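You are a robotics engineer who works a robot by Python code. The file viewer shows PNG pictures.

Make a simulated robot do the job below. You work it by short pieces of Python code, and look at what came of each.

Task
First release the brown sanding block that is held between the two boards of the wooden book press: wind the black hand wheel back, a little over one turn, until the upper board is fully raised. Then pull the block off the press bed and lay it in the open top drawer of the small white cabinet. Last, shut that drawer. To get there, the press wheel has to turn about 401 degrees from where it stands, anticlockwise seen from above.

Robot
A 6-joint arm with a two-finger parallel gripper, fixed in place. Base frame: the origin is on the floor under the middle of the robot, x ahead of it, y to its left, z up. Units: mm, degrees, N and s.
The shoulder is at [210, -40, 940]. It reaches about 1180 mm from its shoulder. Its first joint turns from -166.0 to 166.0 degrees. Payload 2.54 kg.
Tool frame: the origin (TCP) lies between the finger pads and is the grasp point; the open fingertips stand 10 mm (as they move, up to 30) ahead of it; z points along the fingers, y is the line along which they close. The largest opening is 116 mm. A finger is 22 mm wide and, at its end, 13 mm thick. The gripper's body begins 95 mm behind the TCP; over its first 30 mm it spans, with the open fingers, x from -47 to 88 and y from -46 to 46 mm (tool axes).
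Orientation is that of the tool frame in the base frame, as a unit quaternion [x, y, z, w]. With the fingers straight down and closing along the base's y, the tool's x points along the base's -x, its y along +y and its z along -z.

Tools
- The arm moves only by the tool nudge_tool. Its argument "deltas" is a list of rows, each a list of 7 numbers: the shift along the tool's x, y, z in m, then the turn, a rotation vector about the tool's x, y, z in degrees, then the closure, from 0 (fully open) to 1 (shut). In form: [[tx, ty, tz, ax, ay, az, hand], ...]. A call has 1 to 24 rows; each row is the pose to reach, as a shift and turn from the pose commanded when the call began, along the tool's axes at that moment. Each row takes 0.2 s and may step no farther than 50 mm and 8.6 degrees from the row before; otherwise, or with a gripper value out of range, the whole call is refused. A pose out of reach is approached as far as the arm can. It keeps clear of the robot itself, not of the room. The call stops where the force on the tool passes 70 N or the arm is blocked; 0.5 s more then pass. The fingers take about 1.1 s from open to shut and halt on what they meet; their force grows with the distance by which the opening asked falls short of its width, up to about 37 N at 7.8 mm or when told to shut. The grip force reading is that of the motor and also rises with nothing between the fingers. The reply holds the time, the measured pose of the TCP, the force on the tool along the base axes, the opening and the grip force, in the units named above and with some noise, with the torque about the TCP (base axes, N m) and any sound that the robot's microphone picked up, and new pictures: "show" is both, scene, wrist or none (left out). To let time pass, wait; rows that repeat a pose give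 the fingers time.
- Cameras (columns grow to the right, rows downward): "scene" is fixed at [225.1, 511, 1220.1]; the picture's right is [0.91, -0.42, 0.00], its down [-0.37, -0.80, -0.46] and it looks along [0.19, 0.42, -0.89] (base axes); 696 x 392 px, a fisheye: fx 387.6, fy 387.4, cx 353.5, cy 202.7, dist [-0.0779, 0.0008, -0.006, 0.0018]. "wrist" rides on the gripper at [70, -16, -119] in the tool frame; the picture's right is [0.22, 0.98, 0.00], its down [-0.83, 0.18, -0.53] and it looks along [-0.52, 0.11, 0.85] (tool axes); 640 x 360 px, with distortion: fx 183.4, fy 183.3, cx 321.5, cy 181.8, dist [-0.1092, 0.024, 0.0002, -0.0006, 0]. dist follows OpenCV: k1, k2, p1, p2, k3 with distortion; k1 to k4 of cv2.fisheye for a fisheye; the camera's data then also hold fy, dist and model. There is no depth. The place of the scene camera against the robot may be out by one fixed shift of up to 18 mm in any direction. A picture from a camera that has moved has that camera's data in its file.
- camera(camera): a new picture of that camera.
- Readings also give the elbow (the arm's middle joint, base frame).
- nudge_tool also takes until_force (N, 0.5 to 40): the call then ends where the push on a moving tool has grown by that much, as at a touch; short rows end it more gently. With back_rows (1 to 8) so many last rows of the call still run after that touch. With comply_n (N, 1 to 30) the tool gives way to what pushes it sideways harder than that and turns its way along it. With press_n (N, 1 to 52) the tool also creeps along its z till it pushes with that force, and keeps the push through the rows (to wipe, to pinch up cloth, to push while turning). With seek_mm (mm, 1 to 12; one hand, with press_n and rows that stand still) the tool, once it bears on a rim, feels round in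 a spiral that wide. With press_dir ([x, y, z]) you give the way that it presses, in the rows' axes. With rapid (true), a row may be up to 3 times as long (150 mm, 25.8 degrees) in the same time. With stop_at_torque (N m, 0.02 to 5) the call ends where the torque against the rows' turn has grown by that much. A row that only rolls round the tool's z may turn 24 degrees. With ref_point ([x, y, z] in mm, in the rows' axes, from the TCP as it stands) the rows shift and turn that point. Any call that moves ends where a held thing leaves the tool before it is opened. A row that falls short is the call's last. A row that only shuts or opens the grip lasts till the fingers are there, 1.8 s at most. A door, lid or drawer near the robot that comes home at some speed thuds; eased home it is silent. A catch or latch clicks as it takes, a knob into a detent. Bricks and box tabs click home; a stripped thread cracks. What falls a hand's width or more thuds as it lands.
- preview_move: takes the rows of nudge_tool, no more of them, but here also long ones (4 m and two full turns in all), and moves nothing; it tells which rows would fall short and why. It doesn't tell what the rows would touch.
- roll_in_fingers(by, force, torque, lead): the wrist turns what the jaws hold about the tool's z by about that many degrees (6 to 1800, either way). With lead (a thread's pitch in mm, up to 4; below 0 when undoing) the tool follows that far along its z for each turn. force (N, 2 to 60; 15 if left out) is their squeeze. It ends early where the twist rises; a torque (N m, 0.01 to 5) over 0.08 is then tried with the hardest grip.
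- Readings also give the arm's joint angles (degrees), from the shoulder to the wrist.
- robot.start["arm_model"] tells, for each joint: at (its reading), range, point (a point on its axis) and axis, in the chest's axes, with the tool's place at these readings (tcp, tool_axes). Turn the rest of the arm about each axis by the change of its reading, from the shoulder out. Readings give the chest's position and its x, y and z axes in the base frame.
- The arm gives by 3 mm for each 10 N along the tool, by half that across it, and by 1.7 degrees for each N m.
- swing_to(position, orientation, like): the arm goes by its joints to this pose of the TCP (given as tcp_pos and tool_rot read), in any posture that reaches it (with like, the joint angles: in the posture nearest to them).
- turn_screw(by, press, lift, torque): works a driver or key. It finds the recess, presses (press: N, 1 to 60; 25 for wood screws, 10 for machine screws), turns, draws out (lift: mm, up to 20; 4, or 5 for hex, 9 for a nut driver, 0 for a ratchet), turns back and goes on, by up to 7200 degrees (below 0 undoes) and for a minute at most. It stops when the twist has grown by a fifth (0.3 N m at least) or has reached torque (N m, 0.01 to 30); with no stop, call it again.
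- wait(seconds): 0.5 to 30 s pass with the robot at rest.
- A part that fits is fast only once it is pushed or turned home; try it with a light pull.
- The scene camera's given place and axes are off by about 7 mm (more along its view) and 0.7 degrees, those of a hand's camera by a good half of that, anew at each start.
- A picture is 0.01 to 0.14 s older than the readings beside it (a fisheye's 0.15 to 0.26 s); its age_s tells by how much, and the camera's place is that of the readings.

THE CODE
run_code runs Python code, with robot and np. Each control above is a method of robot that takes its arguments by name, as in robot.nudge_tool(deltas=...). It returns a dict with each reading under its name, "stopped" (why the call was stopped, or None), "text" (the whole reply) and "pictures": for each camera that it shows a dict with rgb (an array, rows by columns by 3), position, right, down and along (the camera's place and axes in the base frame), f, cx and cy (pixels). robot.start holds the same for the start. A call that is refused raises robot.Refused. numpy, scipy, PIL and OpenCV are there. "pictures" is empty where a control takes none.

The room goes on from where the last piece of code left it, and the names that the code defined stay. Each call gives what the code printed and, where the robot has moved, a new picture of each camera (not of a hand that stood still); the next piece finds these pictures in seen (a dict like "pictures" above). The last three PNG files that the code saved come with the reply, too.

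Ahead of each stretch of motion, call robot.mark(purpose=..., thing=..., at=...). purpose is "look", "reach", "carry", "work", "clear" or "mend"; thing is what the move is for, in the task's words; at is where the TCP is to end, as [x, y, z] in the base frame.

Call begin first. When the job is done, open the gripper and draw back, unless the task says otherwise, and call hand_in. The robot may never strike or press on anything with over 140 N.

Request:
begin()

```text
The code runs in /workdir/runs/start0.
clock: 0.0
tcp_pos: [25.8, 505.4, 1200.5]
tool_rot: [0.0, 1.0, 0.0, 0.0]
ft_force: [-0.1, 0.4, 0.0]
ft_torque: [0.01, 0.03, 0.0]
opening: 116.1
grip_force: 0.0
joint angles: [-108.9, 11.2, 0.0, 79.8, 0.0, 89.9, 108.9]
elbow: [184.7, 42.3, 1375.3]
chest position: [209.4, 3.0, 939.1]
chest axes: [[1.0, 0.0004, -0.0003], [-0.0004, 1.0, -0.0011], [0.0003, 0.0011, 1.0]]
at 0 s; pictures: scene, wrist
```

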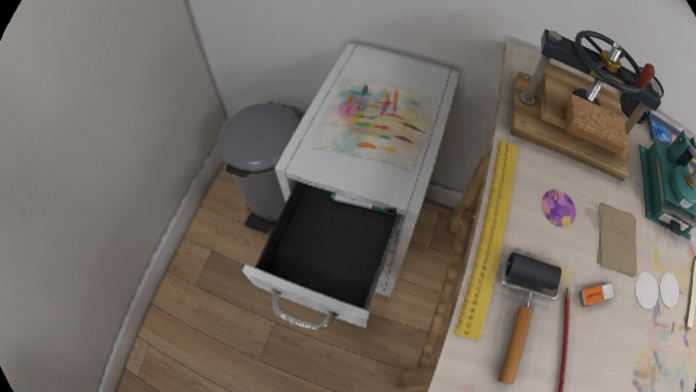

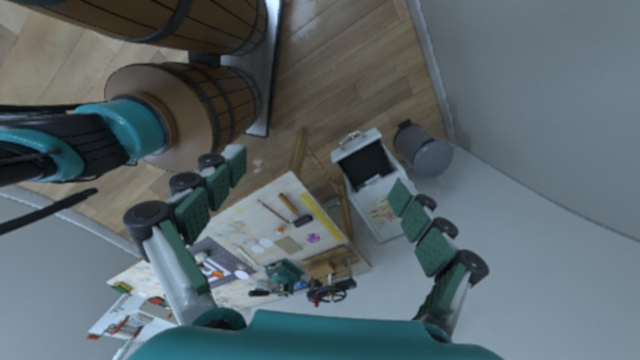

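```python
import cv2, json
from PIL import Image
s=robot.start
print(s.keys())
for k,v in s.items():
    if k!='pictures': print(k,v)
for n,p in s['pictures'].items():
    print(n,{k:(v if k!='rgb' else v.shape) for k,v in p.items()})
import os; print(os.getcwd(), os.listdir('.'))
def save(img,name,crop=None,z=1):
    im=Image.fromarray(np.ascontiguousarray(img))
    if crop: im=im.crop(crop)
    im=im.resize((int(im.width*z),int(im.height*z)),Image.BICUBIC)
    im.save(name)
S0=s['pictures']['scene'];W0=s['pictures']['wrist']
save(S0['rgb'],'a.png',(496,10,696,200),5)
save(S0['rgb'],'b.png',(220,20,480,350),3.5)
save(W0['rgb'],'c.png',(220,110,460,330),5)
```

```text
dict_keys(['stopped', 'text', 'clock', 'tcp_pos', 'tool_rot', 'ft_force', 'ft_torque', 'opening', 'grip_force', 'joint angles', 'elbow', 'chest position', 'chest axes', 'pictures', 'arm_model'])
stopped None
text clock: 0.0
tcp_pos: [25.8, 505.4, 1200.5]
tool_rot: [0.0, 1.0, 0.0, 0.0]
ft_force: [-0.1, 0.4, 0.0]
ft_torque: [0.01, 0.03, 0.0]
opening: 116.1
grip_force: 0.0
joint angles: [-108.9, 11.2, 0.0, 79.8, 0.0, 89.9, 108.9]
elbow: [184.7, 42.3, 1375.3]
chest position: [209.4, 3.0, 939.1]
chest axes: [[1.0, 0.0004, -0.0003], [-0.0004, 1.0, -0.0011], [0.0003, 0.0011, 1.0]]
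clock 0.0
tcp_pos [25.8, 505.4, 1200.5]
tool_rot [0.0, 1.0, 0.0, 0.0]
ft_force [-0.1, 0.4, 0.0]
ft_torque [0.01, 0.03, 0.0]
opening 116.1
grip_force 0.0
joint angles [-108.9, 11.2, 0.0, 79.8, 0.0, 89.9, 108.9]
elbow [184.7, 42.3, 1375.3]
chest position [209.4, 3.0, 939.1]
chest axes [[1.0, 0.0004, -0.0003], [-0.0004, 1.0, -0.0011], [0.0003, 0.0011, 1.0]]
arm_model {'at': [-108.9, 11.23, 0.0, 79.8, -0.02, 89.95, 108.89], 'range': [[-164.0, 164.0], [-52.0, 84.0], [0.0, 0.0], [28.0, 167.0], [-164.0, 164.0], [-115.0, 115.0], [-172.0, 172.0]], 'point': [[-0.2, -40.8, -159.3], [-0.3, -41.0, 0.7], [-8.8, -16.5, 131.7], [-28.5, 40.5, 437.5], [-154.4, 408.1, 507.7], [-186.8, 502.7, 507.8], [-186.7, 502.8, 442.8]], 'axis': [[0.0003, 0.0011, -1.0], [0.0, 0.0, 0.0], [0.0, 0.0, 0.0], [0.0, 0.0, 0.0], [-0.3239, 0.9461, 0.0009], [-0.9461, -0.3239, -0.001], [0.0004, 0.002, -1.0]], 'slides': [False, False, False, False, False, False, False], 'tcp': [-186.7, 503.2, 262.8], 'tool_axes': [[-1.0, -0.0002, -0.0004], [-0.0002, 1.0, 0.002], [0.0004, 0.002, -1.0]]}
scene {'position': array([ 225.1,  511. , 1220.1]), 'right': array([ 0.9085, -0.4179,  0.    ]), 'down': array([-0.3702, -0.8049, -0.4639]), 'along': array([ 0.1938,  0.4214, -0.8859]), 'f': 387.6, 'cx': 353.5, 'cy': 202.7, 'fy': 387.4, 'dist': array([-0.0779,  0.0008, -0.006 ,  0.0018]), 'model': 'fisheye', 'age_s': 0.207, 'rgb': (392, 696, 3)}
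wrist {'position': array([ -46.8,  490.5, 1318.2]), 'right': array([-2.144e-01,  9.768e-01, -8.000e-04]), 'down': array([0.8256, 0.1817, 0.5343]), 'along': array([ 0.5221,  0.1139, -0.8453]), 'f': 183.4, 'cx': 321.5, 'cy': 181.8, 'fy': 183.3, 'dist': array([-0.1092,  0.024 ,  0.0002, -0.0006,  0.    ]), 'model': 'radial', 'age_s': 0.019, 'rgb': (360, 640, 3)}
/workdir/runs/start0 ['now.json', '.link', '.new', '.mark', '.shown', 'printed.txt', 'pics']
at 0 s; pictures: a.png, b.png, c.png
```

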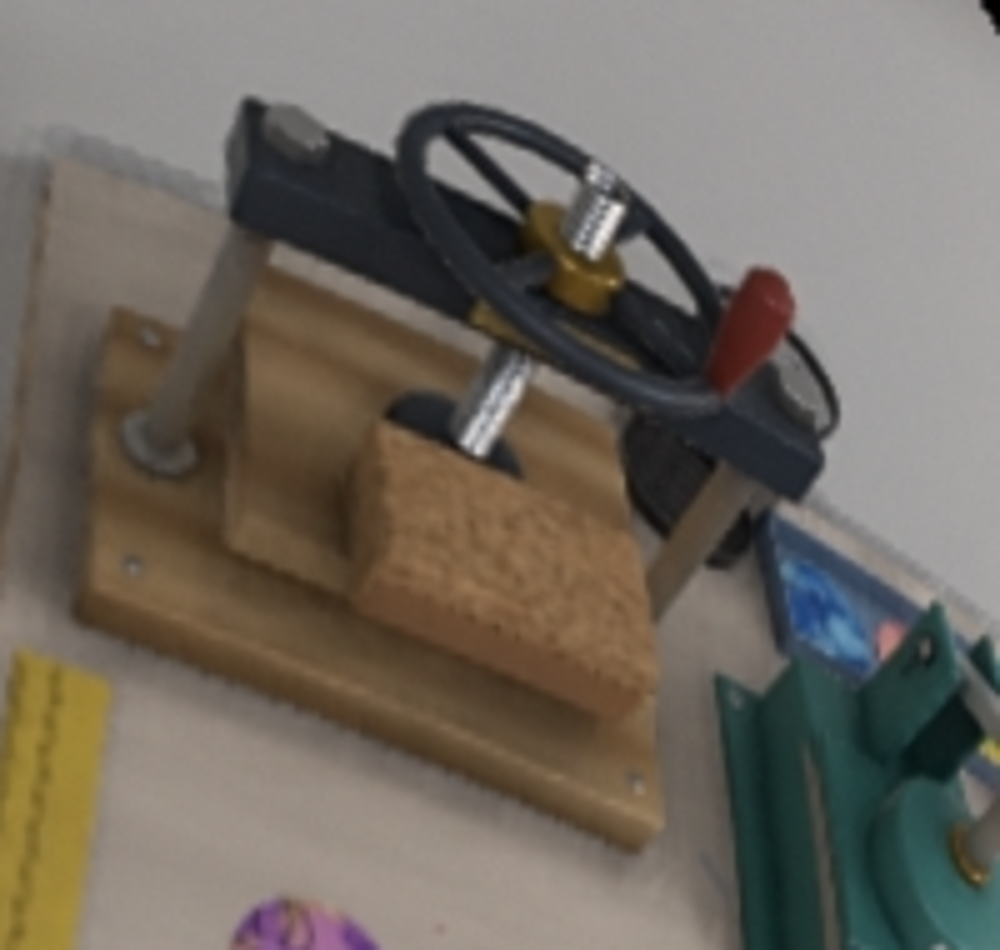

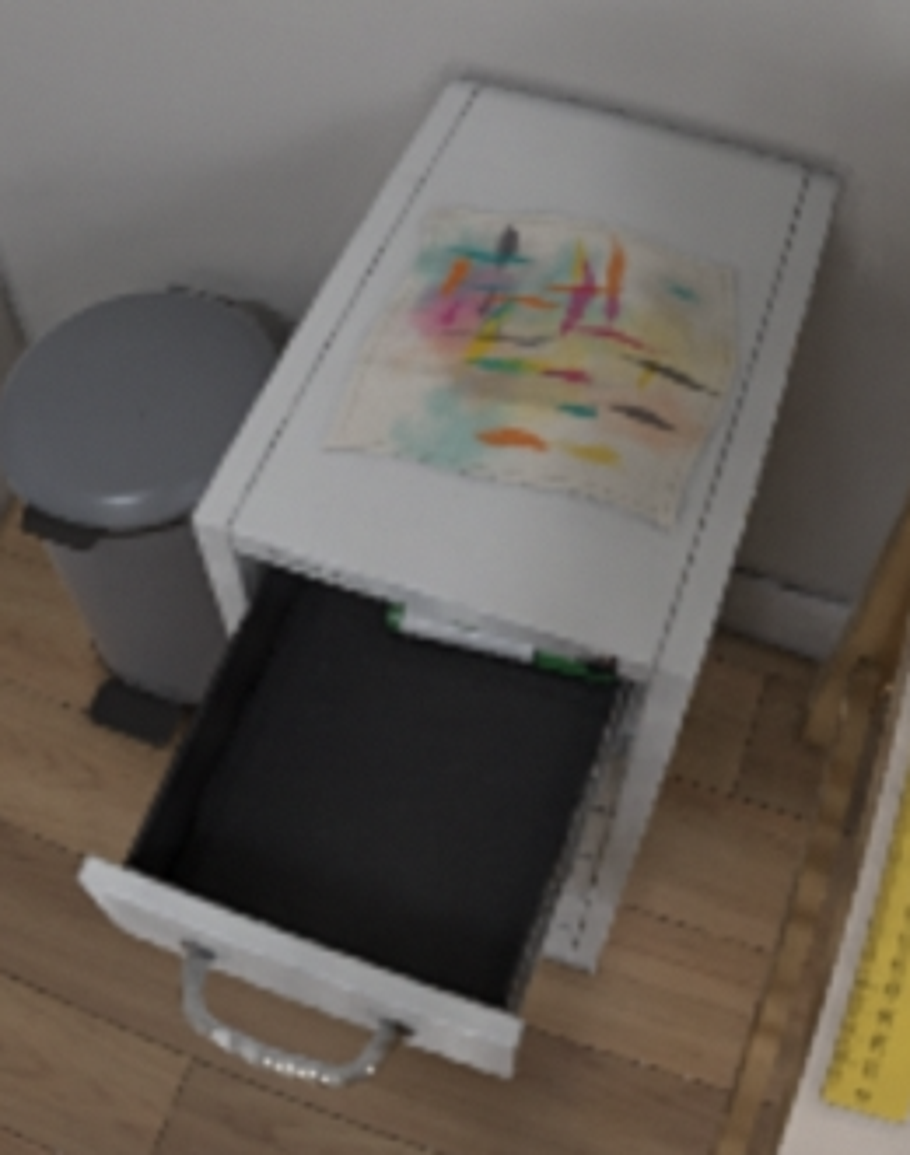

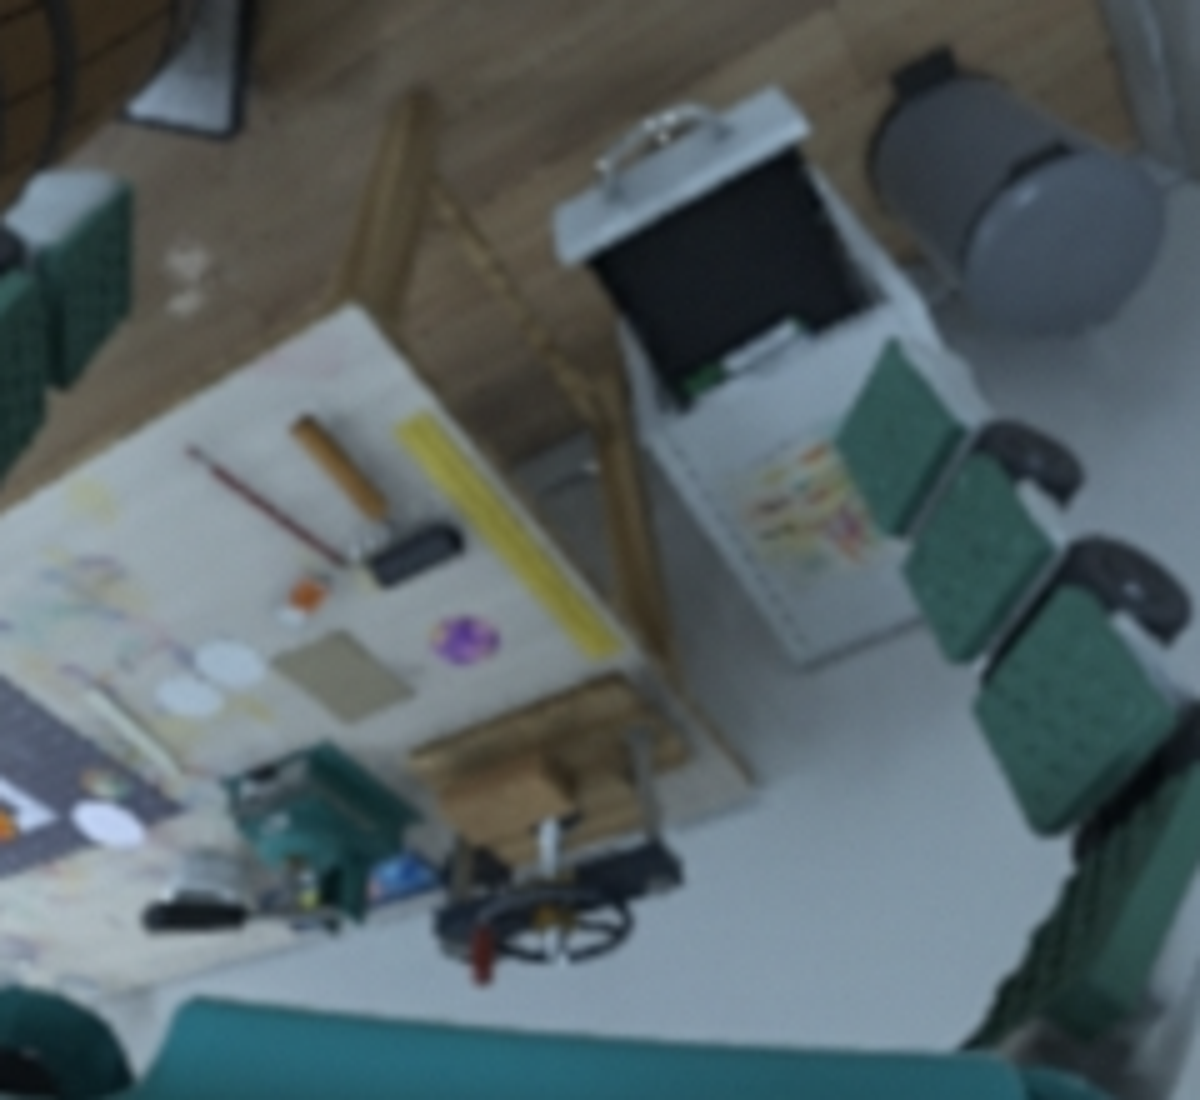

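```python
from scipy.spatial.transform import Rotation as R
np.set_printoptions(precision=1,suppress=True)
def Kof(c): return np.array([[c['f'],0,c['cx']],[0,c['fy'],c['cy']],[0,0,1.]])
def Rof(c): return np.array([c['right'],c['down'],c['along']],float)
def ray(c,uv):
    p=np.array(uv,float).reshape(1,1,2)
    if c['model']=='fisheye': q=cv2.fisheye.undistortPoints(p,Kof(c),np.array(c['dist'],float))
    else: q=cv2.undistortPointsIter(p,Kof(c),np.array(c['dist'],float),None,None,(3,100,1e-9))
    d=Rof(c).T@np.array([q[0,0,0],q[0,0,1],1.]); return d/np.linalg.norm(d)
def proj(c,P):
    P=np.atleast_2d(np.array(P,float)); Q=((P-c['position'])@Rof(c).T).reshape(-1,1,3)
    if c['model']=='fisheye': u,_=cv2.fisheye.projectPoints(Q,np.zeros(3),np.zeros(3),Kof(c),np.array(c['dist'],float))
    else: u,_=cv2.projectPoints(Q,np.zeros(3),np.zeros(3),Kof(c),np.array(c['dist'],float))
    return u.reshape(-1,2)
def onz(c,uv,z):
    d=ray(c,uv); return c['position']+d*(z-c['position'][2])/d[2]
def tri(obs):
    A=np.zeros((3,3));b=np.zeros(3)
    for c,uv in obs:
        d=ray(c,uv);M=np.eye(3)-np.outer(d,d);A+=M;b+=M@c['position']
    P=np.linalg.solve(A,b)
    return P,[float(np.round(np.linalg.norm(proj(c,P)[0]-uv),1)) for c,uv in obs]
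def uncrop(x,y,crop,z): return (crop[0]+(x+.5)/z-.5,crop[1]+(y+.5)/z-.5)
def avg(cam,n=8):
    ps=[robot.camera(camera=cam)['pictures'][cam] for i in range(n)]
    c=dict(ps[-1]); c['rgb']=np.mean([p['rgb'].astype(float) for p in ps],0).round().astype(np.uint8)
    for k in ['position','right','down','along']: c[k]=np.mean([p[k] for p in ps],0)
    return c
S0=avg('scene');W0=avg('wrist')
print(W0['position'],W0['along'])
a=lambda x,y:uncrop(x,y,(496,10),5); b=lambda x,y:uncrop(x,y,(220,20),3.5); c_=lambda x,y:uncrop(x,y,(220,110),5)
pts={'knobtop':(a(770,283),c_(483,977)),'knobbase':(a(725,385),c_(486,932)),'screwtop':(a(603,172),c_(560,955)),
'ruler far L':(a(20,652),c_(620,650)),'ruler far R':(a(110,683),c_(590,662)),
'table corner':(a(52,160),c_(755,787)),'base FL':(a(80,595),c_(620,678)),'base FR':(a(655,830),c_(412,760)),
'disc':((559,208),c_(465,640)),'eraser':((593,295),c_(307,595)),'roller handle end':((507,380),c_(300,425)),
'drawer front L':(b(88,858),c_(808,128)),'drawer front R':(b(523,1025),c_(562,262)),'cab back R':(b(838,178),c_(803,665)),'cab front R':(b(693,678),c_(645,437)),
'blockFLtop':(a(358,590),c_(530,757)),
}
for k,(u,v) in pts.items(): print(k,*tri([(S0,u),(W0,v)]))
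save(S0['rgb'],'a.png',(496,10,696,200),6)
save(W0['rgb'],'c.png',(280,230,380,320),10)
```

```text
[ -46.8  490.5 1318.2] [ 0.5  0.1 -0.8]
knobtop [714.1 636.6 999.2] [0.9, 0.4]
knobbase [760.6 645.5 939. ] [1.3, 0.5]
screwtop [738.1 706.7 967.4] [1.8, 0.8]
ruler far L [582.  732.9 760.7] [1.1, 0.4]
ruler far R [607.8 712.  757.2] [1.2, 0.4]
table corner [777.1 943.4 755.6] [1.1, 0.5]
base FL [613.7 741.5 766.1] [0.9, 0.3]
base FR [833.8 576.6 732.1] [0.3, 0.1]
disc [619.4 594.4 741.5] [0.4, 0.1]
eraser [590.  445.4 742.8] [1.0, 0.4]
roller handle end [401.2 421.1 743.2] [0.2, 0.1]
drawer front L [133.9 788.5 567.4] [0.2, 0.1]
drawer front R [303.9 617.2 565.1] [0.8, 0.3]
cab back R [ 745.8 1027.8  600.2] [0.4, 0.2]
cab front R [458.4 738.9 594.8] [0.6, 0.2]
blockFLtop [618.1 658.2 862. ] [4.2, 1.4]
at 0 s; pictures: a.png, c.png
```

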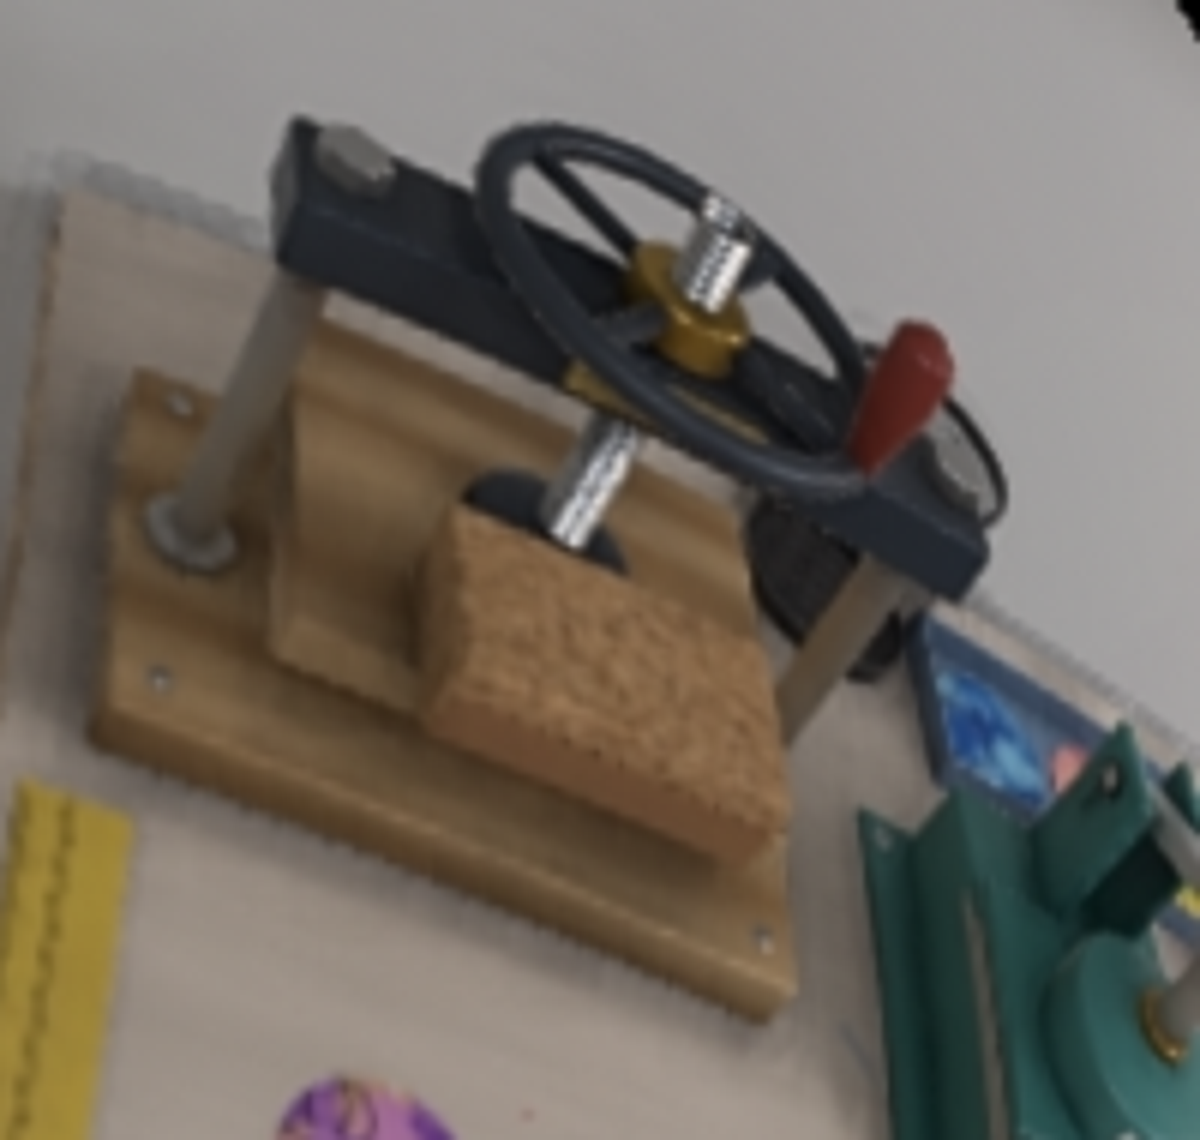

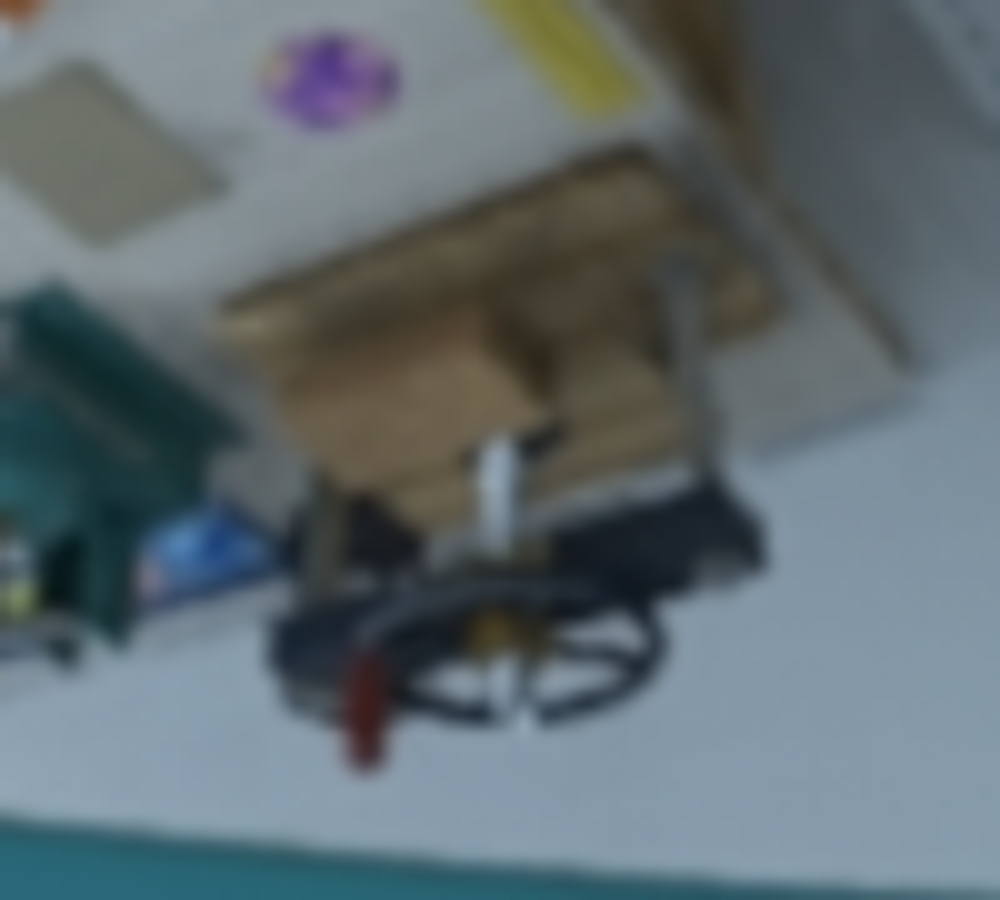

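```python
print('scene cam in wrist pic',proj(W0,S0['position']))
from scipy.spatial.transform import Slerp
from scipy.interpolate import CubicSpline
def ori(az,tilt,roll=0):
    az=np.radians(az);t=np.radians(tilt)
    h=np.array([np.cos(az),np.sin(az),0]);up=np.array([0,0,1.])
    z=h*np.sin(t)-up*np.cos(t); y=np.array([-h[1],h[0],0]); x=np.cross(y,z)
    return R.from_matrix(np.array([x,y,z]).T)*R.from_euler('z',roll,degrees=True)
CMD={'p':np.array(s['tcp_pos'],float),'r':R.from_quat(s['tool_rot']),'g':0.0}
def rows_of(poses):
    out=[]
    for p,r,g in poses:
        d=CMD['r'].inv().apply(np.array(p)-CMD['p'])/1000
        rv=(CMD['r'].inv()*r).as_rotvec(degrees=True)
        out.append([*map(float,d),*map(float,rv),float(g)])
    return out
def ease(n,a=0.25):
    t=np.linspace(0,1,2001);v=np.minimum(1,np.minimum(t,1-t)/a+0.08);u=np.cumsum(v);u=(u-u[0])/(u[-1]-u[0])
    return np.interp(np.arange(1,n+1)/n,t,u)
def path(wps,r1=None,g1=None,n=None,step=42,a=0.25,rfrac=1.0):
    P=np.array([CMD['p']]+[np.array(w,float) for w in wps])
    L=np.r_[0,np.cumsum(np.linalg.norm(np.diff(P,axis=0),axis=1)+1e-6)]
    cs=CubicSpline(L/L[-1],P,bc_type='natural')
    r1=CMD['r'] if r1 is None else r1; g1=CMD['g'] if g1 is None else g1
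    sl=Slerp([0,1],R.concatenate([CMD['r'],r1])); ang=np.degrees((CMD['r'].inv()*r1).magnitude())
    if n is None: n=int(np.ceil(max(L[-1]/step,ang/7.5/rfrac,1.5)/(1-a*0.85)))
    return [(cs(u),sl(min(1,u/rfrac)),CMD['g']+(g1-CMD['g'])*min(1,u/rfrac)) for u in ease(n,a)]
LOG=[]
def go(poses,**kw):
    res=robot.nudge_tool(deltas=rows_of(poses),**kw)
    LOG.append(res)
    if res['stopped'] is None and 'comply_n' not in kw and 'press_n' not in kw:
        CMD['p']=np.array(poses[-1][0],float);CMD['r']=poses[-1][1]
    else:
        CMD['p']=np.array(res['tcp_pos'],float);CMD['r']=R.from_quat(res['tool_rot'])
    CMD['g']=poses[-1][2]
    print(res['text']); print('cmd',CMD['p'])
    return res
def pv(poses):
    r=robot.preview_move(deltas=rows_of(poses)); print(r['text'])
print(ori(0,0).as_quat())
RK=ori(54,40)
ps=path([(540,470,1040)],RK,0.45)
print(len(ps)); pv(ps)
pv([((540,470,1040),RK,0.45),((740,640,975),RK,.45),((820,710,975),RK,.45),((800,780,975),RK,.45),((745,790,975),RK,.45),((670,710,975),RK,.45)])
```

```text
scene cam in wrist pic [[292.4 315.3]]
[0. 1. 0. 0.]
17
every row is in reach
every row is in reach
at 0 s; pictures: scene, wrist
```

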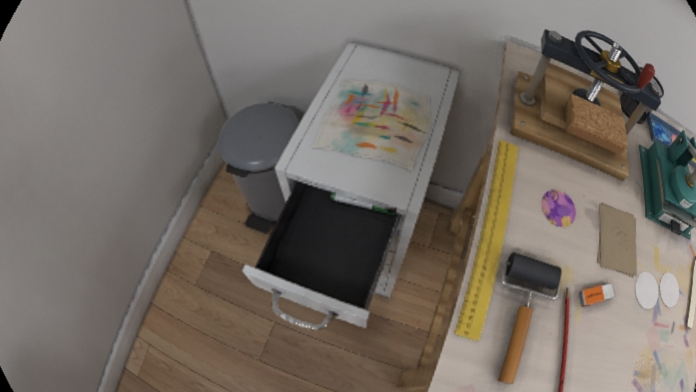

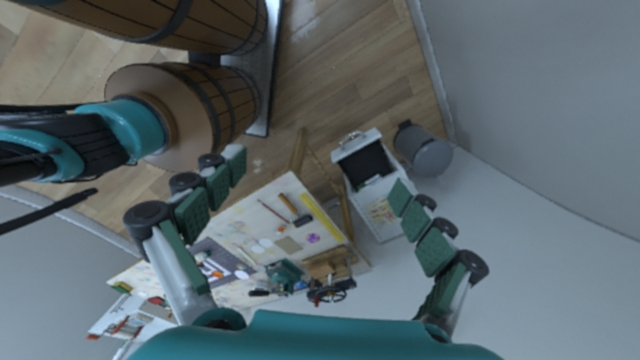

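```python
robot.mark(purpose='reach',thing='red knob of the black hand wheel',at=[740,640,975])
res=go(path([(560,490,1020)],RK,0.0))
W1=avg('wrist');S1=avg('scene')
save(W1['rgb'],'a.png',None,2)
```

```text
clock: 4.7
tcp_pos: [555.8, 489.2, 1020.5]
tool_rot: [-0.427, 0.837, 0.156, 0.305]
ft_force: [0.1, 0.1, 0.7]
ft_torque: [-0.01, 0.0, 0.03]
opening: 116.1
grip_force: 0.1
joint angles: [-57.8, 2.7, 0.0, 116.4, -3.3, 49.9, 5.0]
elbow: [222.6, -21.3, 1384.7]
joints allow a turn about the tool's z of: [160.0, -170.0]
chest position: [210.9, 0.5, 939.6]
chest axes: [[1.0, 0.0, -0.0006], [0.0, 1.0, -0.0007], [0.0006, 0.0007, 1.0]]
cmd [ 560.  490. 1020.]
at 5 s; pictures: scene, wrist, a.png
```

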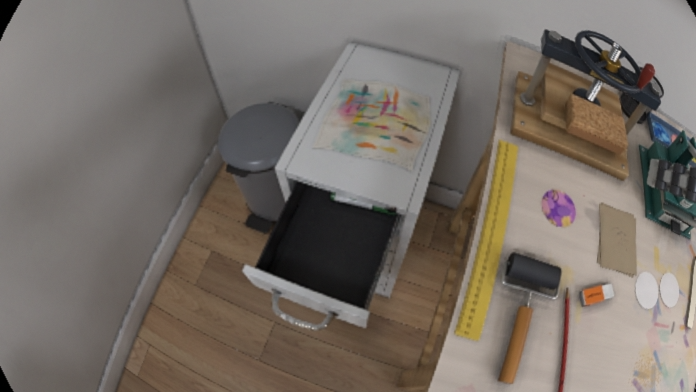

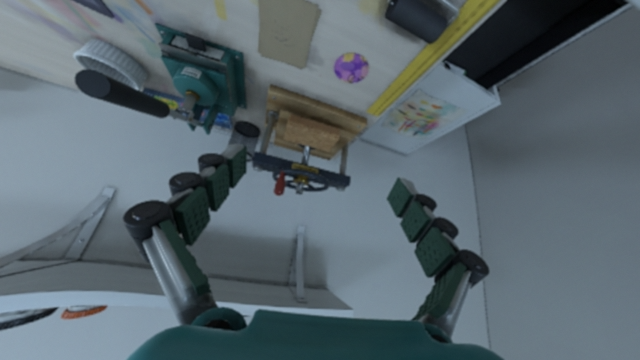

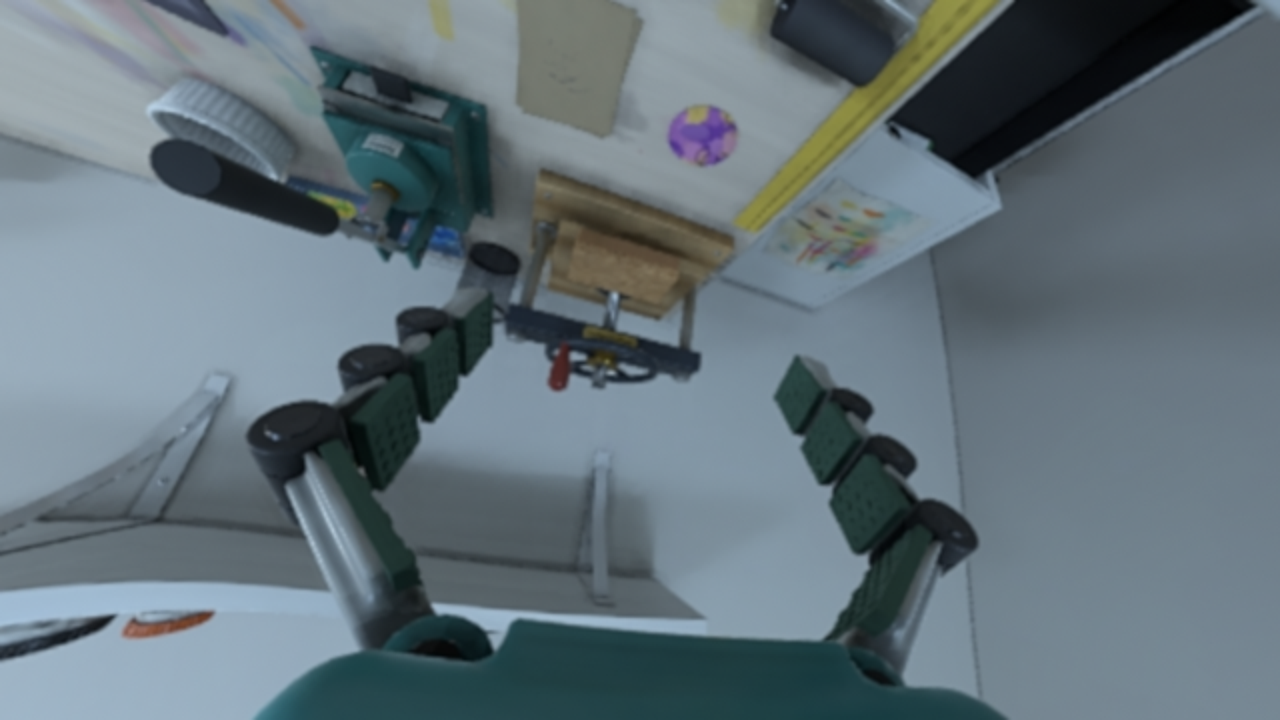

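```python
def upright(c,target,size=(1100,900),f=1800):
    # virtual pinhole view, upright, looking at target
    a=np.array(target,float)-c['position'];a/=np.linalg.norm(a)
    r=np.cross(a,[0,0,1.]);r/=np.linalg.norm(r);d=np.cross(a,r)
    v={'position':c['position'],'right':r,'down':d,'along':a,'f':f,'fy':f,'cx':size[0]/2,'cy':size[1]/2,'model':'radial','dist':np.zeros(5)}
    X,Y=np.meshgrid(np.arange(size[0]),np.arange(size[1]))
    D=a[None]+((X.ravel()-v['cx'])/f)[:,None]*r+((Y.ravel()-v['cy'])/f)[:,None]*d
    Q=D@Rof(c).T; x=Q[:,0]/Q[:,2];y=Q[:,1]/Q[:,2];rr=np.hypot(x,y)+1e-9;k=c['dist']
    if c['model']=='fisheye':
        th=np.arctan(rr);sc=th*(1+k[0]*th**2+k[1]*th**4+k[2]*th**6+k[3]*th**8)/rr;xd=x*sc;yd=y*sc
    else:
        r2=rr**2;sc=1+k[0]*r2+k[1]*r2**2+k[4]*r2**3;xd=x*sc+2*k[2]*x*y+k[3]*(r2+2*x*x);yd=y*sc+k[2]*(r2+2*y*y)+2*k[3]*x*y
    mx=(xd*c['f']+c['cx']).reshape(X.shape).astype(np.float32);my=(yd*c['fy']+c['cy']).reshape(X.shape).astype(np.float32)
    v['rgb']=cv2.remap(np.ascontiguousarray(c['rgb']),mx,my,cv2.INTER_LANCZOS4)
    return v
def show(v,name,gain=1.0,pts=None,grid=100):
    im=np.clip(255*(v['rgb']/255.)**(1/gain),0,255).astype(np.uint8).copy()
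    if grid:
        for x in range(0,im.shape[1],grid):
            cv2.line(im,(x,0),(x,10),(255,255,0),1);cv2.putText(im,str(x),(x+2,22),0,0.4,(255,255,0),1)
        for y in range(0,im.shape[0],grid):
            cv2.line(im,(0,y),(10,y),(255,255,0),1);cv2.putText(im,str(y),(12,y+4),0,0.4,(255,255,0),1)
    if pts is not None:
        for u in proj(v,pts): cv2.circle(im,(int(round(u[0])),int(round(u[1]))),2,(0,255,0),-1)
    Image.fromarray(im).save(name)
T=(750,700,860)
V1=upright(W1,T,f=1400);VS=upright(S0,T,f=1900);V0=upright(W0,T,f=2800)
show(V1,'a.png',1.4);show(VS,'b.png',1.2);show(V0,'c.png',1.4)
print(W1['position'])
```

```text
[ 492.3  375.  1067.5]
at 5 s; pictures: a.png, b.png, c.png
```

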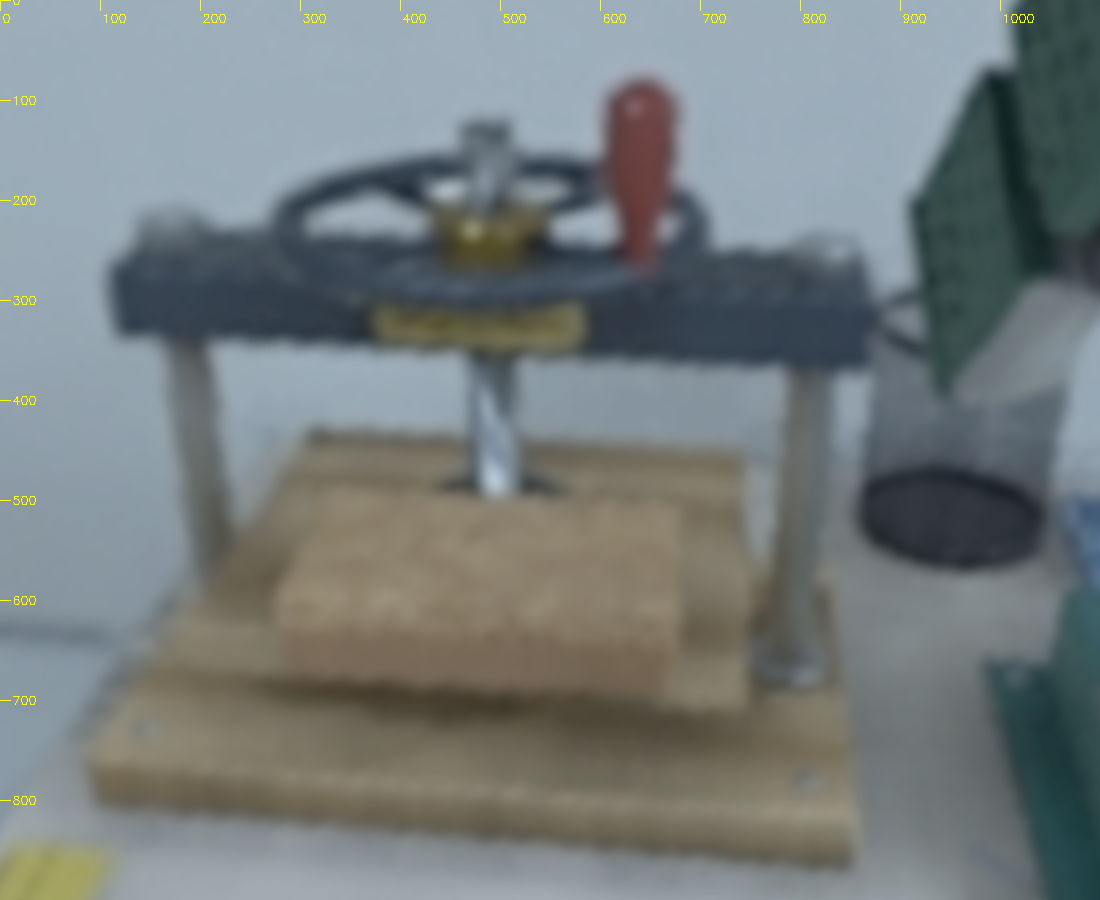

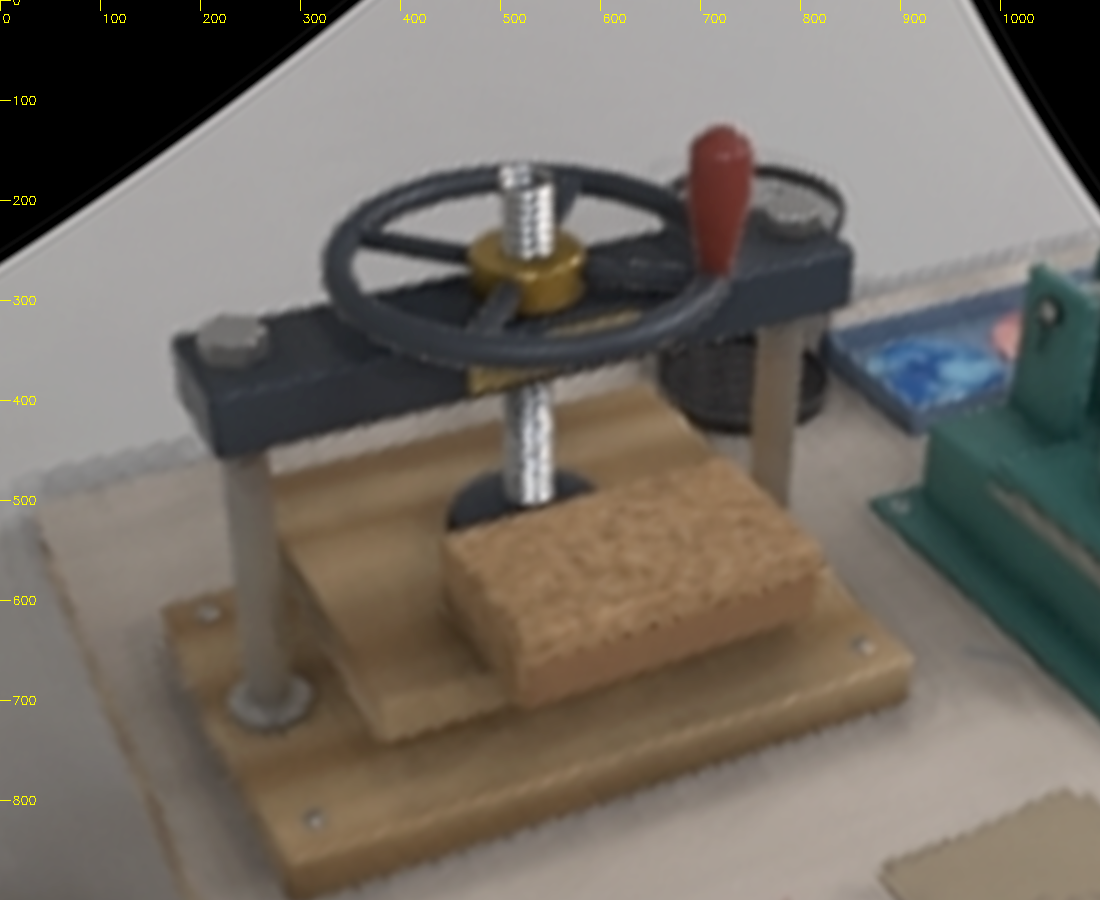

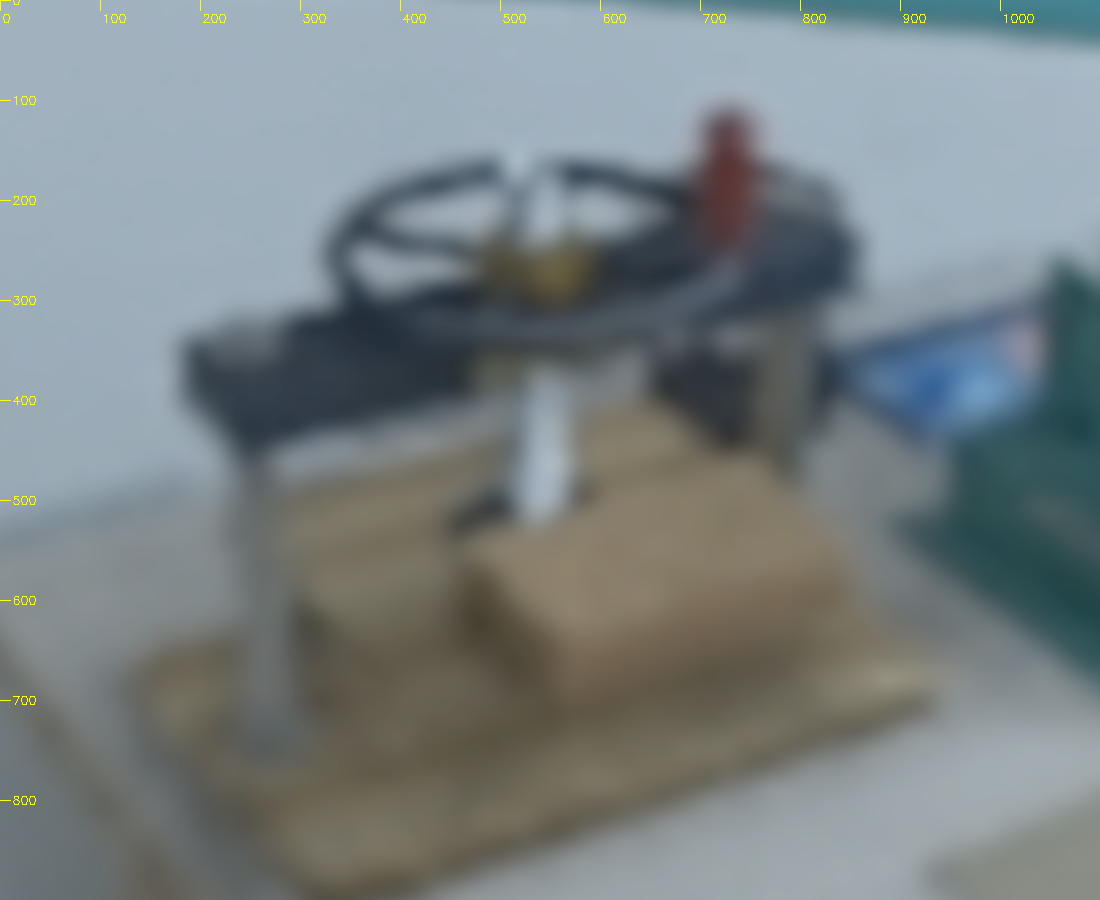

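```python
pts={'knob top ball':((722,157),(642,113)),'knob base':((712,275),(640,270)),'screw top':((527,172),(487,128)),'hub top':((527,252),(488,212)),
'bolt L':((232,335),(172,225)),'bolt R':((793,207),(823,248)),'post R base':(None,(787,668)),
'screw FL':((314,820),(145,728)),'screw FR':((864,646),(806,780)),
'base FR top':((912,657),(857,815)),'base FL bottom':((297,897),(98,803)),'base FR bottom':((905,700),(850,866)),
'block FL top':((523,655),(278,612)),'block FR top':((822,552),(675,628)),'block BR top':((725,458),(680,505)),'block BL top':((445,538),(325,490)),
'block FL bot':((527,710),(290,678)),'block FR bot':((810,615),(665,697)),
'board BR':((645,388),(745,455)),'board FL bot':((385,742),(160,672)),'screw foot':((531,497),(497,490)),
'beam FL bot':((222,458),(120,333)),'beam FR bot':((848,300),(868,368)),'green corner screw':((901,507),(1017,676))}
for k,(u,v) in pts.items():
    if u is None: continue
    print(k,*tri([(VS,u),(V1,v)]))
```

```text
knob top ball [732.7 639.8 985.9] [4.1, 4.9]
knob base [735.9 641.8 943.7] [6.7, 7.7]
screw top [728.3 700.3 972.4] [7.7, 8.3]
hub top [727.1 699.7 946.8] [3.9, 4.2]
bolt L [658.3 768.1 939.8] [5.3, 5.2]
bolt R [797.9 631.1 940.3] [7.6, 8.9]
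screw FL [612.8 729.4 796.1] [5.6, 5.8]
screw FR [755.3 584.1 797.3] [6.4, 7.8]
base FR top [759.  567.4 793.7] [7.1, 8.8]
base FL bottom [594.5 727.4 778.9] [9.7, 10.1]
base FR bottom [759.2 567.8 773.9] [6.8, 8.4]
block FL top [631.5 665.6 864.9] [8.4, 9.4]
block FR top [708.6 594.1 866.2] [10.4, 12.6]
block BR top [750.6 637.4 868. ] [5.4, 6.1]
block BL top [670.1 706.3 871.5] [7.5, 7.9]
block FL bot [632.6 664.8 843.4] [7.8, 8.6]
block FR bot [707.5 595.8 842.7] [7.4, 9.0]
board BR [836.1 691.7 836.3] [4.5, 4.8]
board FL bot [611.2 702.  835.6] [12.3, 13.1]
screw foot [727.5 698.8 853.8] [2.4, 2.5]
beam FL bot [635.  761.9 912. ] [4.2, 4.1]
beam FR bot [796.1 609.1 910.1] [6.7, 8.0]
green corner screw [877.8 592.8 775.1] [5.9, 6.8]
at 5 s; pictures: none, as the robot has not moved
```

```python
U=np.array([0.713,-0.701,0]);N=np.array([0.701,0.713,0]);C=np.array([728,700,0.])
def un(P): P=np.array(P)-C; return np.array([P@U,P@N,P[2]])
print('table corner',un(onz(VS,(38,512),770)),un(onz(VS,(1090,240),770)))
def onn(c,uv,n):
    d=ray(c,uv);t=(n-(c['position']-C)@N)/(d@N);return c['position']+t*d
for n in (190,220):
    for k,uv in {'bracket bottom':(300.5,227),'shelf back corner':(326,289),'bracket2 bottom':(110,188),'shelf back 2':(80,260),'wall corner':(466,125)}.items(): print(n,k,un(onn(W1,uv,n)))
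    z=onn(W1,(326,289),n)[2]; print('front',un(onz(W1,(352,310),z)),un(onz(W1,(100,292),z)))
rs=[robot.camera(camera='wrist') for i in range(6)]
print(rs[0]['text']); print([r.get('tcp_pos') for r in rs]); print([r['pictures']['wrist']['position'] for r in rs])
print(W1['position']-RK.apply([70,-16,-119]), RK.as_quat().round(4).tolist())
save(W1['rgb'][::-1,::-1],'a.png',None,2)
```

```text
table corner [-136.3  190.5  770. ] [421.  201.6 770. ]
190 bracket bottom [ -56.   190.  1032.2]
190 shelf back corner [-168.5  190.  1208.8]
190 bracket2 bottom [ 485.9  190.  1027.1]
190 shelf back 2 [ 468.8  190.  1207. ]
190 wall corner [-954.   190.   294.8]
front [-170.2   16.1 1208.8] [ 297.4    9.3 1208.8]
220 bracket bottom [ -61.9  220.  1030.4]
220 shelf back corner [-180.2  220.  1216. ]
220 bracket2 bottom [ 507.7  220.  1025.1]
220 shelf back 2 [ 489.7  220.  1214.1]
220 wall corner [-1005.8   220.    255.3]
front [-181.9   37.2 1216. ] [ 309.5   30.  1216. ]
taken
[None, None, None, None, None, None]
[array([ 492.3,  375. , 1067.5]), array([ 492.3,  375. , 1067.5]), array([ 492.3,  375. , 1067.5]), array([ 492.3,  375. , 1067.5]), array([ 492.3,  375. , 1067.5]), array([ 492.3,  375. , 1067.5])]
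[ 555.8  489.7 1021.3] [-0.4266, 0.8373, 0.1553, 0.3047]
at 5 s; pictures: a.png
```

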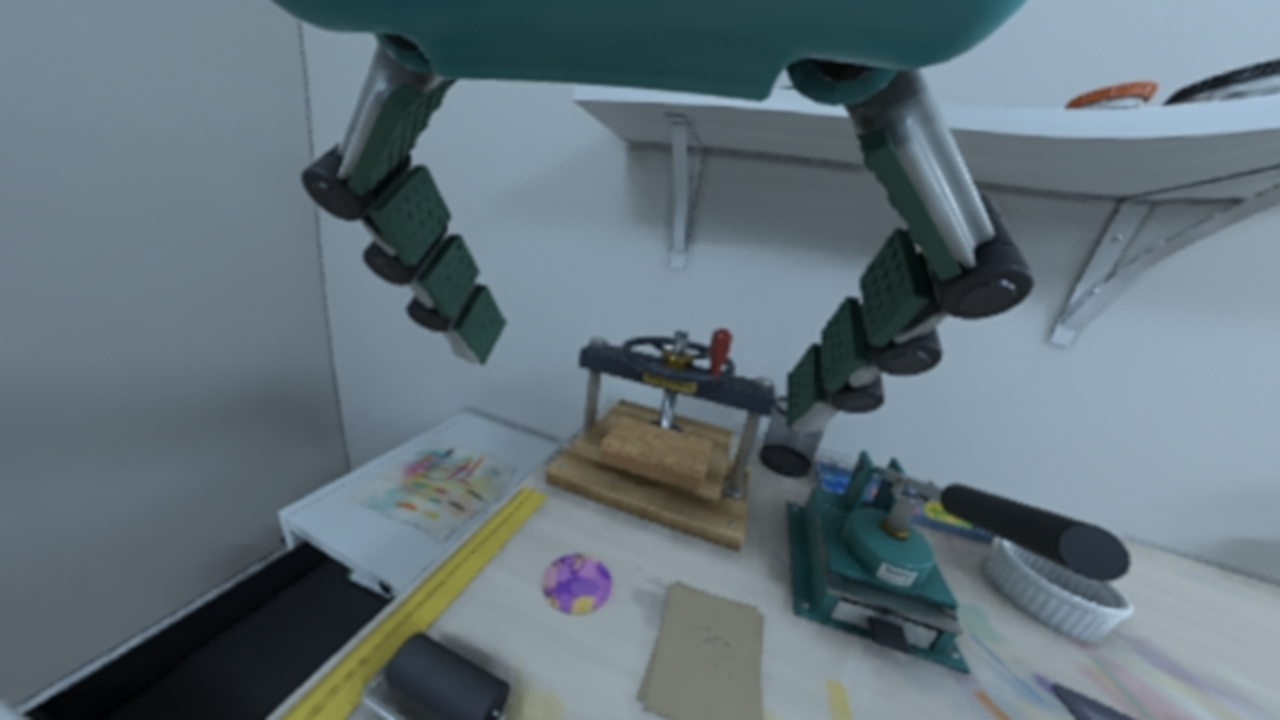

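```python
CMD['p']=np.array([555.8,489.5,1021.0])
H=np.array([np.cos(np.radians(54)),np.sin(np.radians(54)),0])
tgt=np.array([733,640,988.])-H*50
robot.mark(purpose='reach',thing='red knob of the black hand wheel',at=[733,640,985])
res=go(path([tgt],RK,0.4,step=35))
W2=avg('wrist')
V2=upright(W2,(730,690,900),f=700)
show(V2,'a.png',1.4)
```

```text
clock: 6.6
tcp_pos: [706.0, 597.9, 987.1]
tool_rot: [-0.427, 0.838, 0.155, 0.301]
ft_force: [0.3, -0.7, -0.3]
ft_torque: [-0.01, 0.03, 0.02]
opening: 69.5
grip_force: 0.1
joint angles: [-51.7, 25.4, 0.0, 114.7, 2.3, 50.3, -3.2]
elbow: [325.8, 106.5, 1343.0]
joints allow a turn about the tool's z of: [170.0, -170.0]
chest position: [211.2, 0.9, 940.3]
chest axes: [[1.0, 0.0, -0.0008], [0.0, 1.0, -0.0012], [0.0008, 0.0012, 1.0]]
cmd [703.6 599.5 988. ]
at 7 s; pictures: scene, wrist, a.png
```

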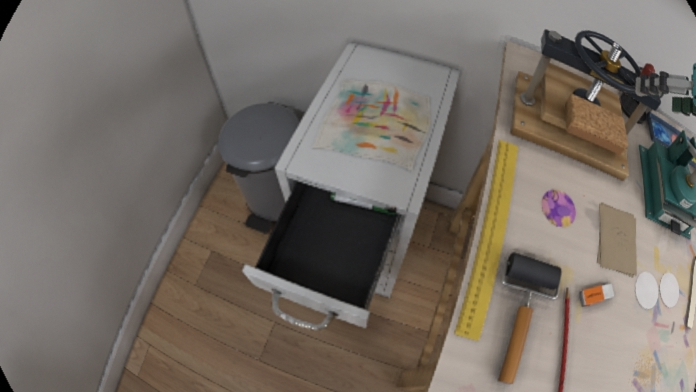

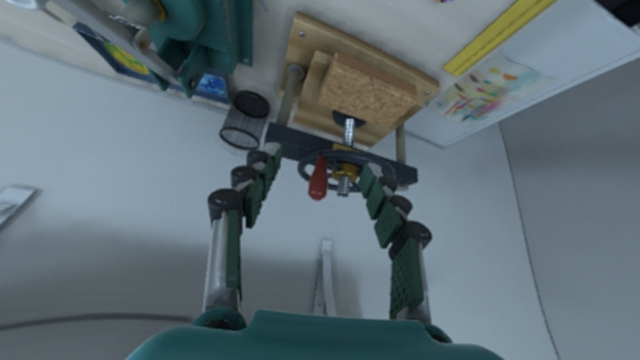

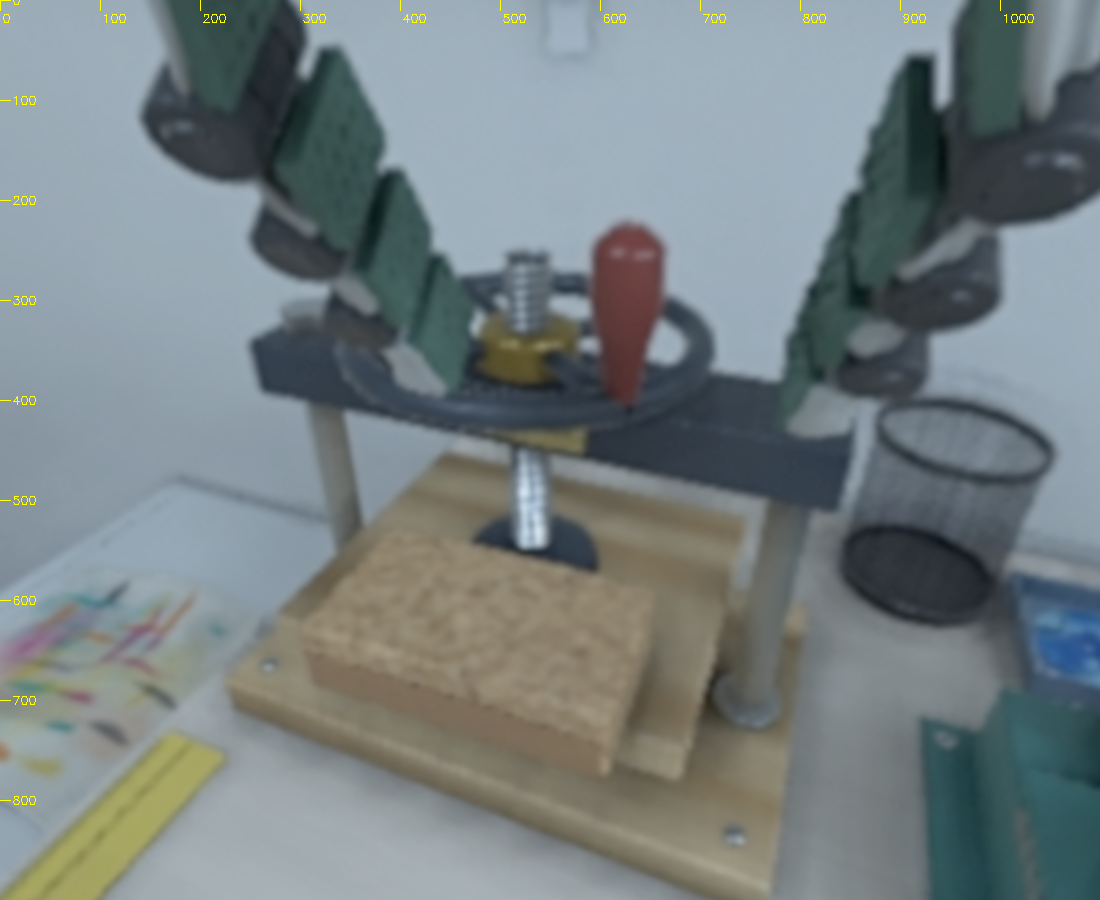

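```python
TW=(730,690,955)
Z2=upright(W2,TW,size=(1100,600),f=1600);Z1=upright(W1,TW,size=(1100,600),f=3000);ZS=upright(S0,TW,size=(1100,600),f=4000)
show(Z2,'a.png',1.4,grid=50);show(Z1,'b.png',1.4,grid=50);show(ZS,'c.png',1.2,grid=50)
```

```text
at 7 s; pictures: a.png, b.png, c.png
```

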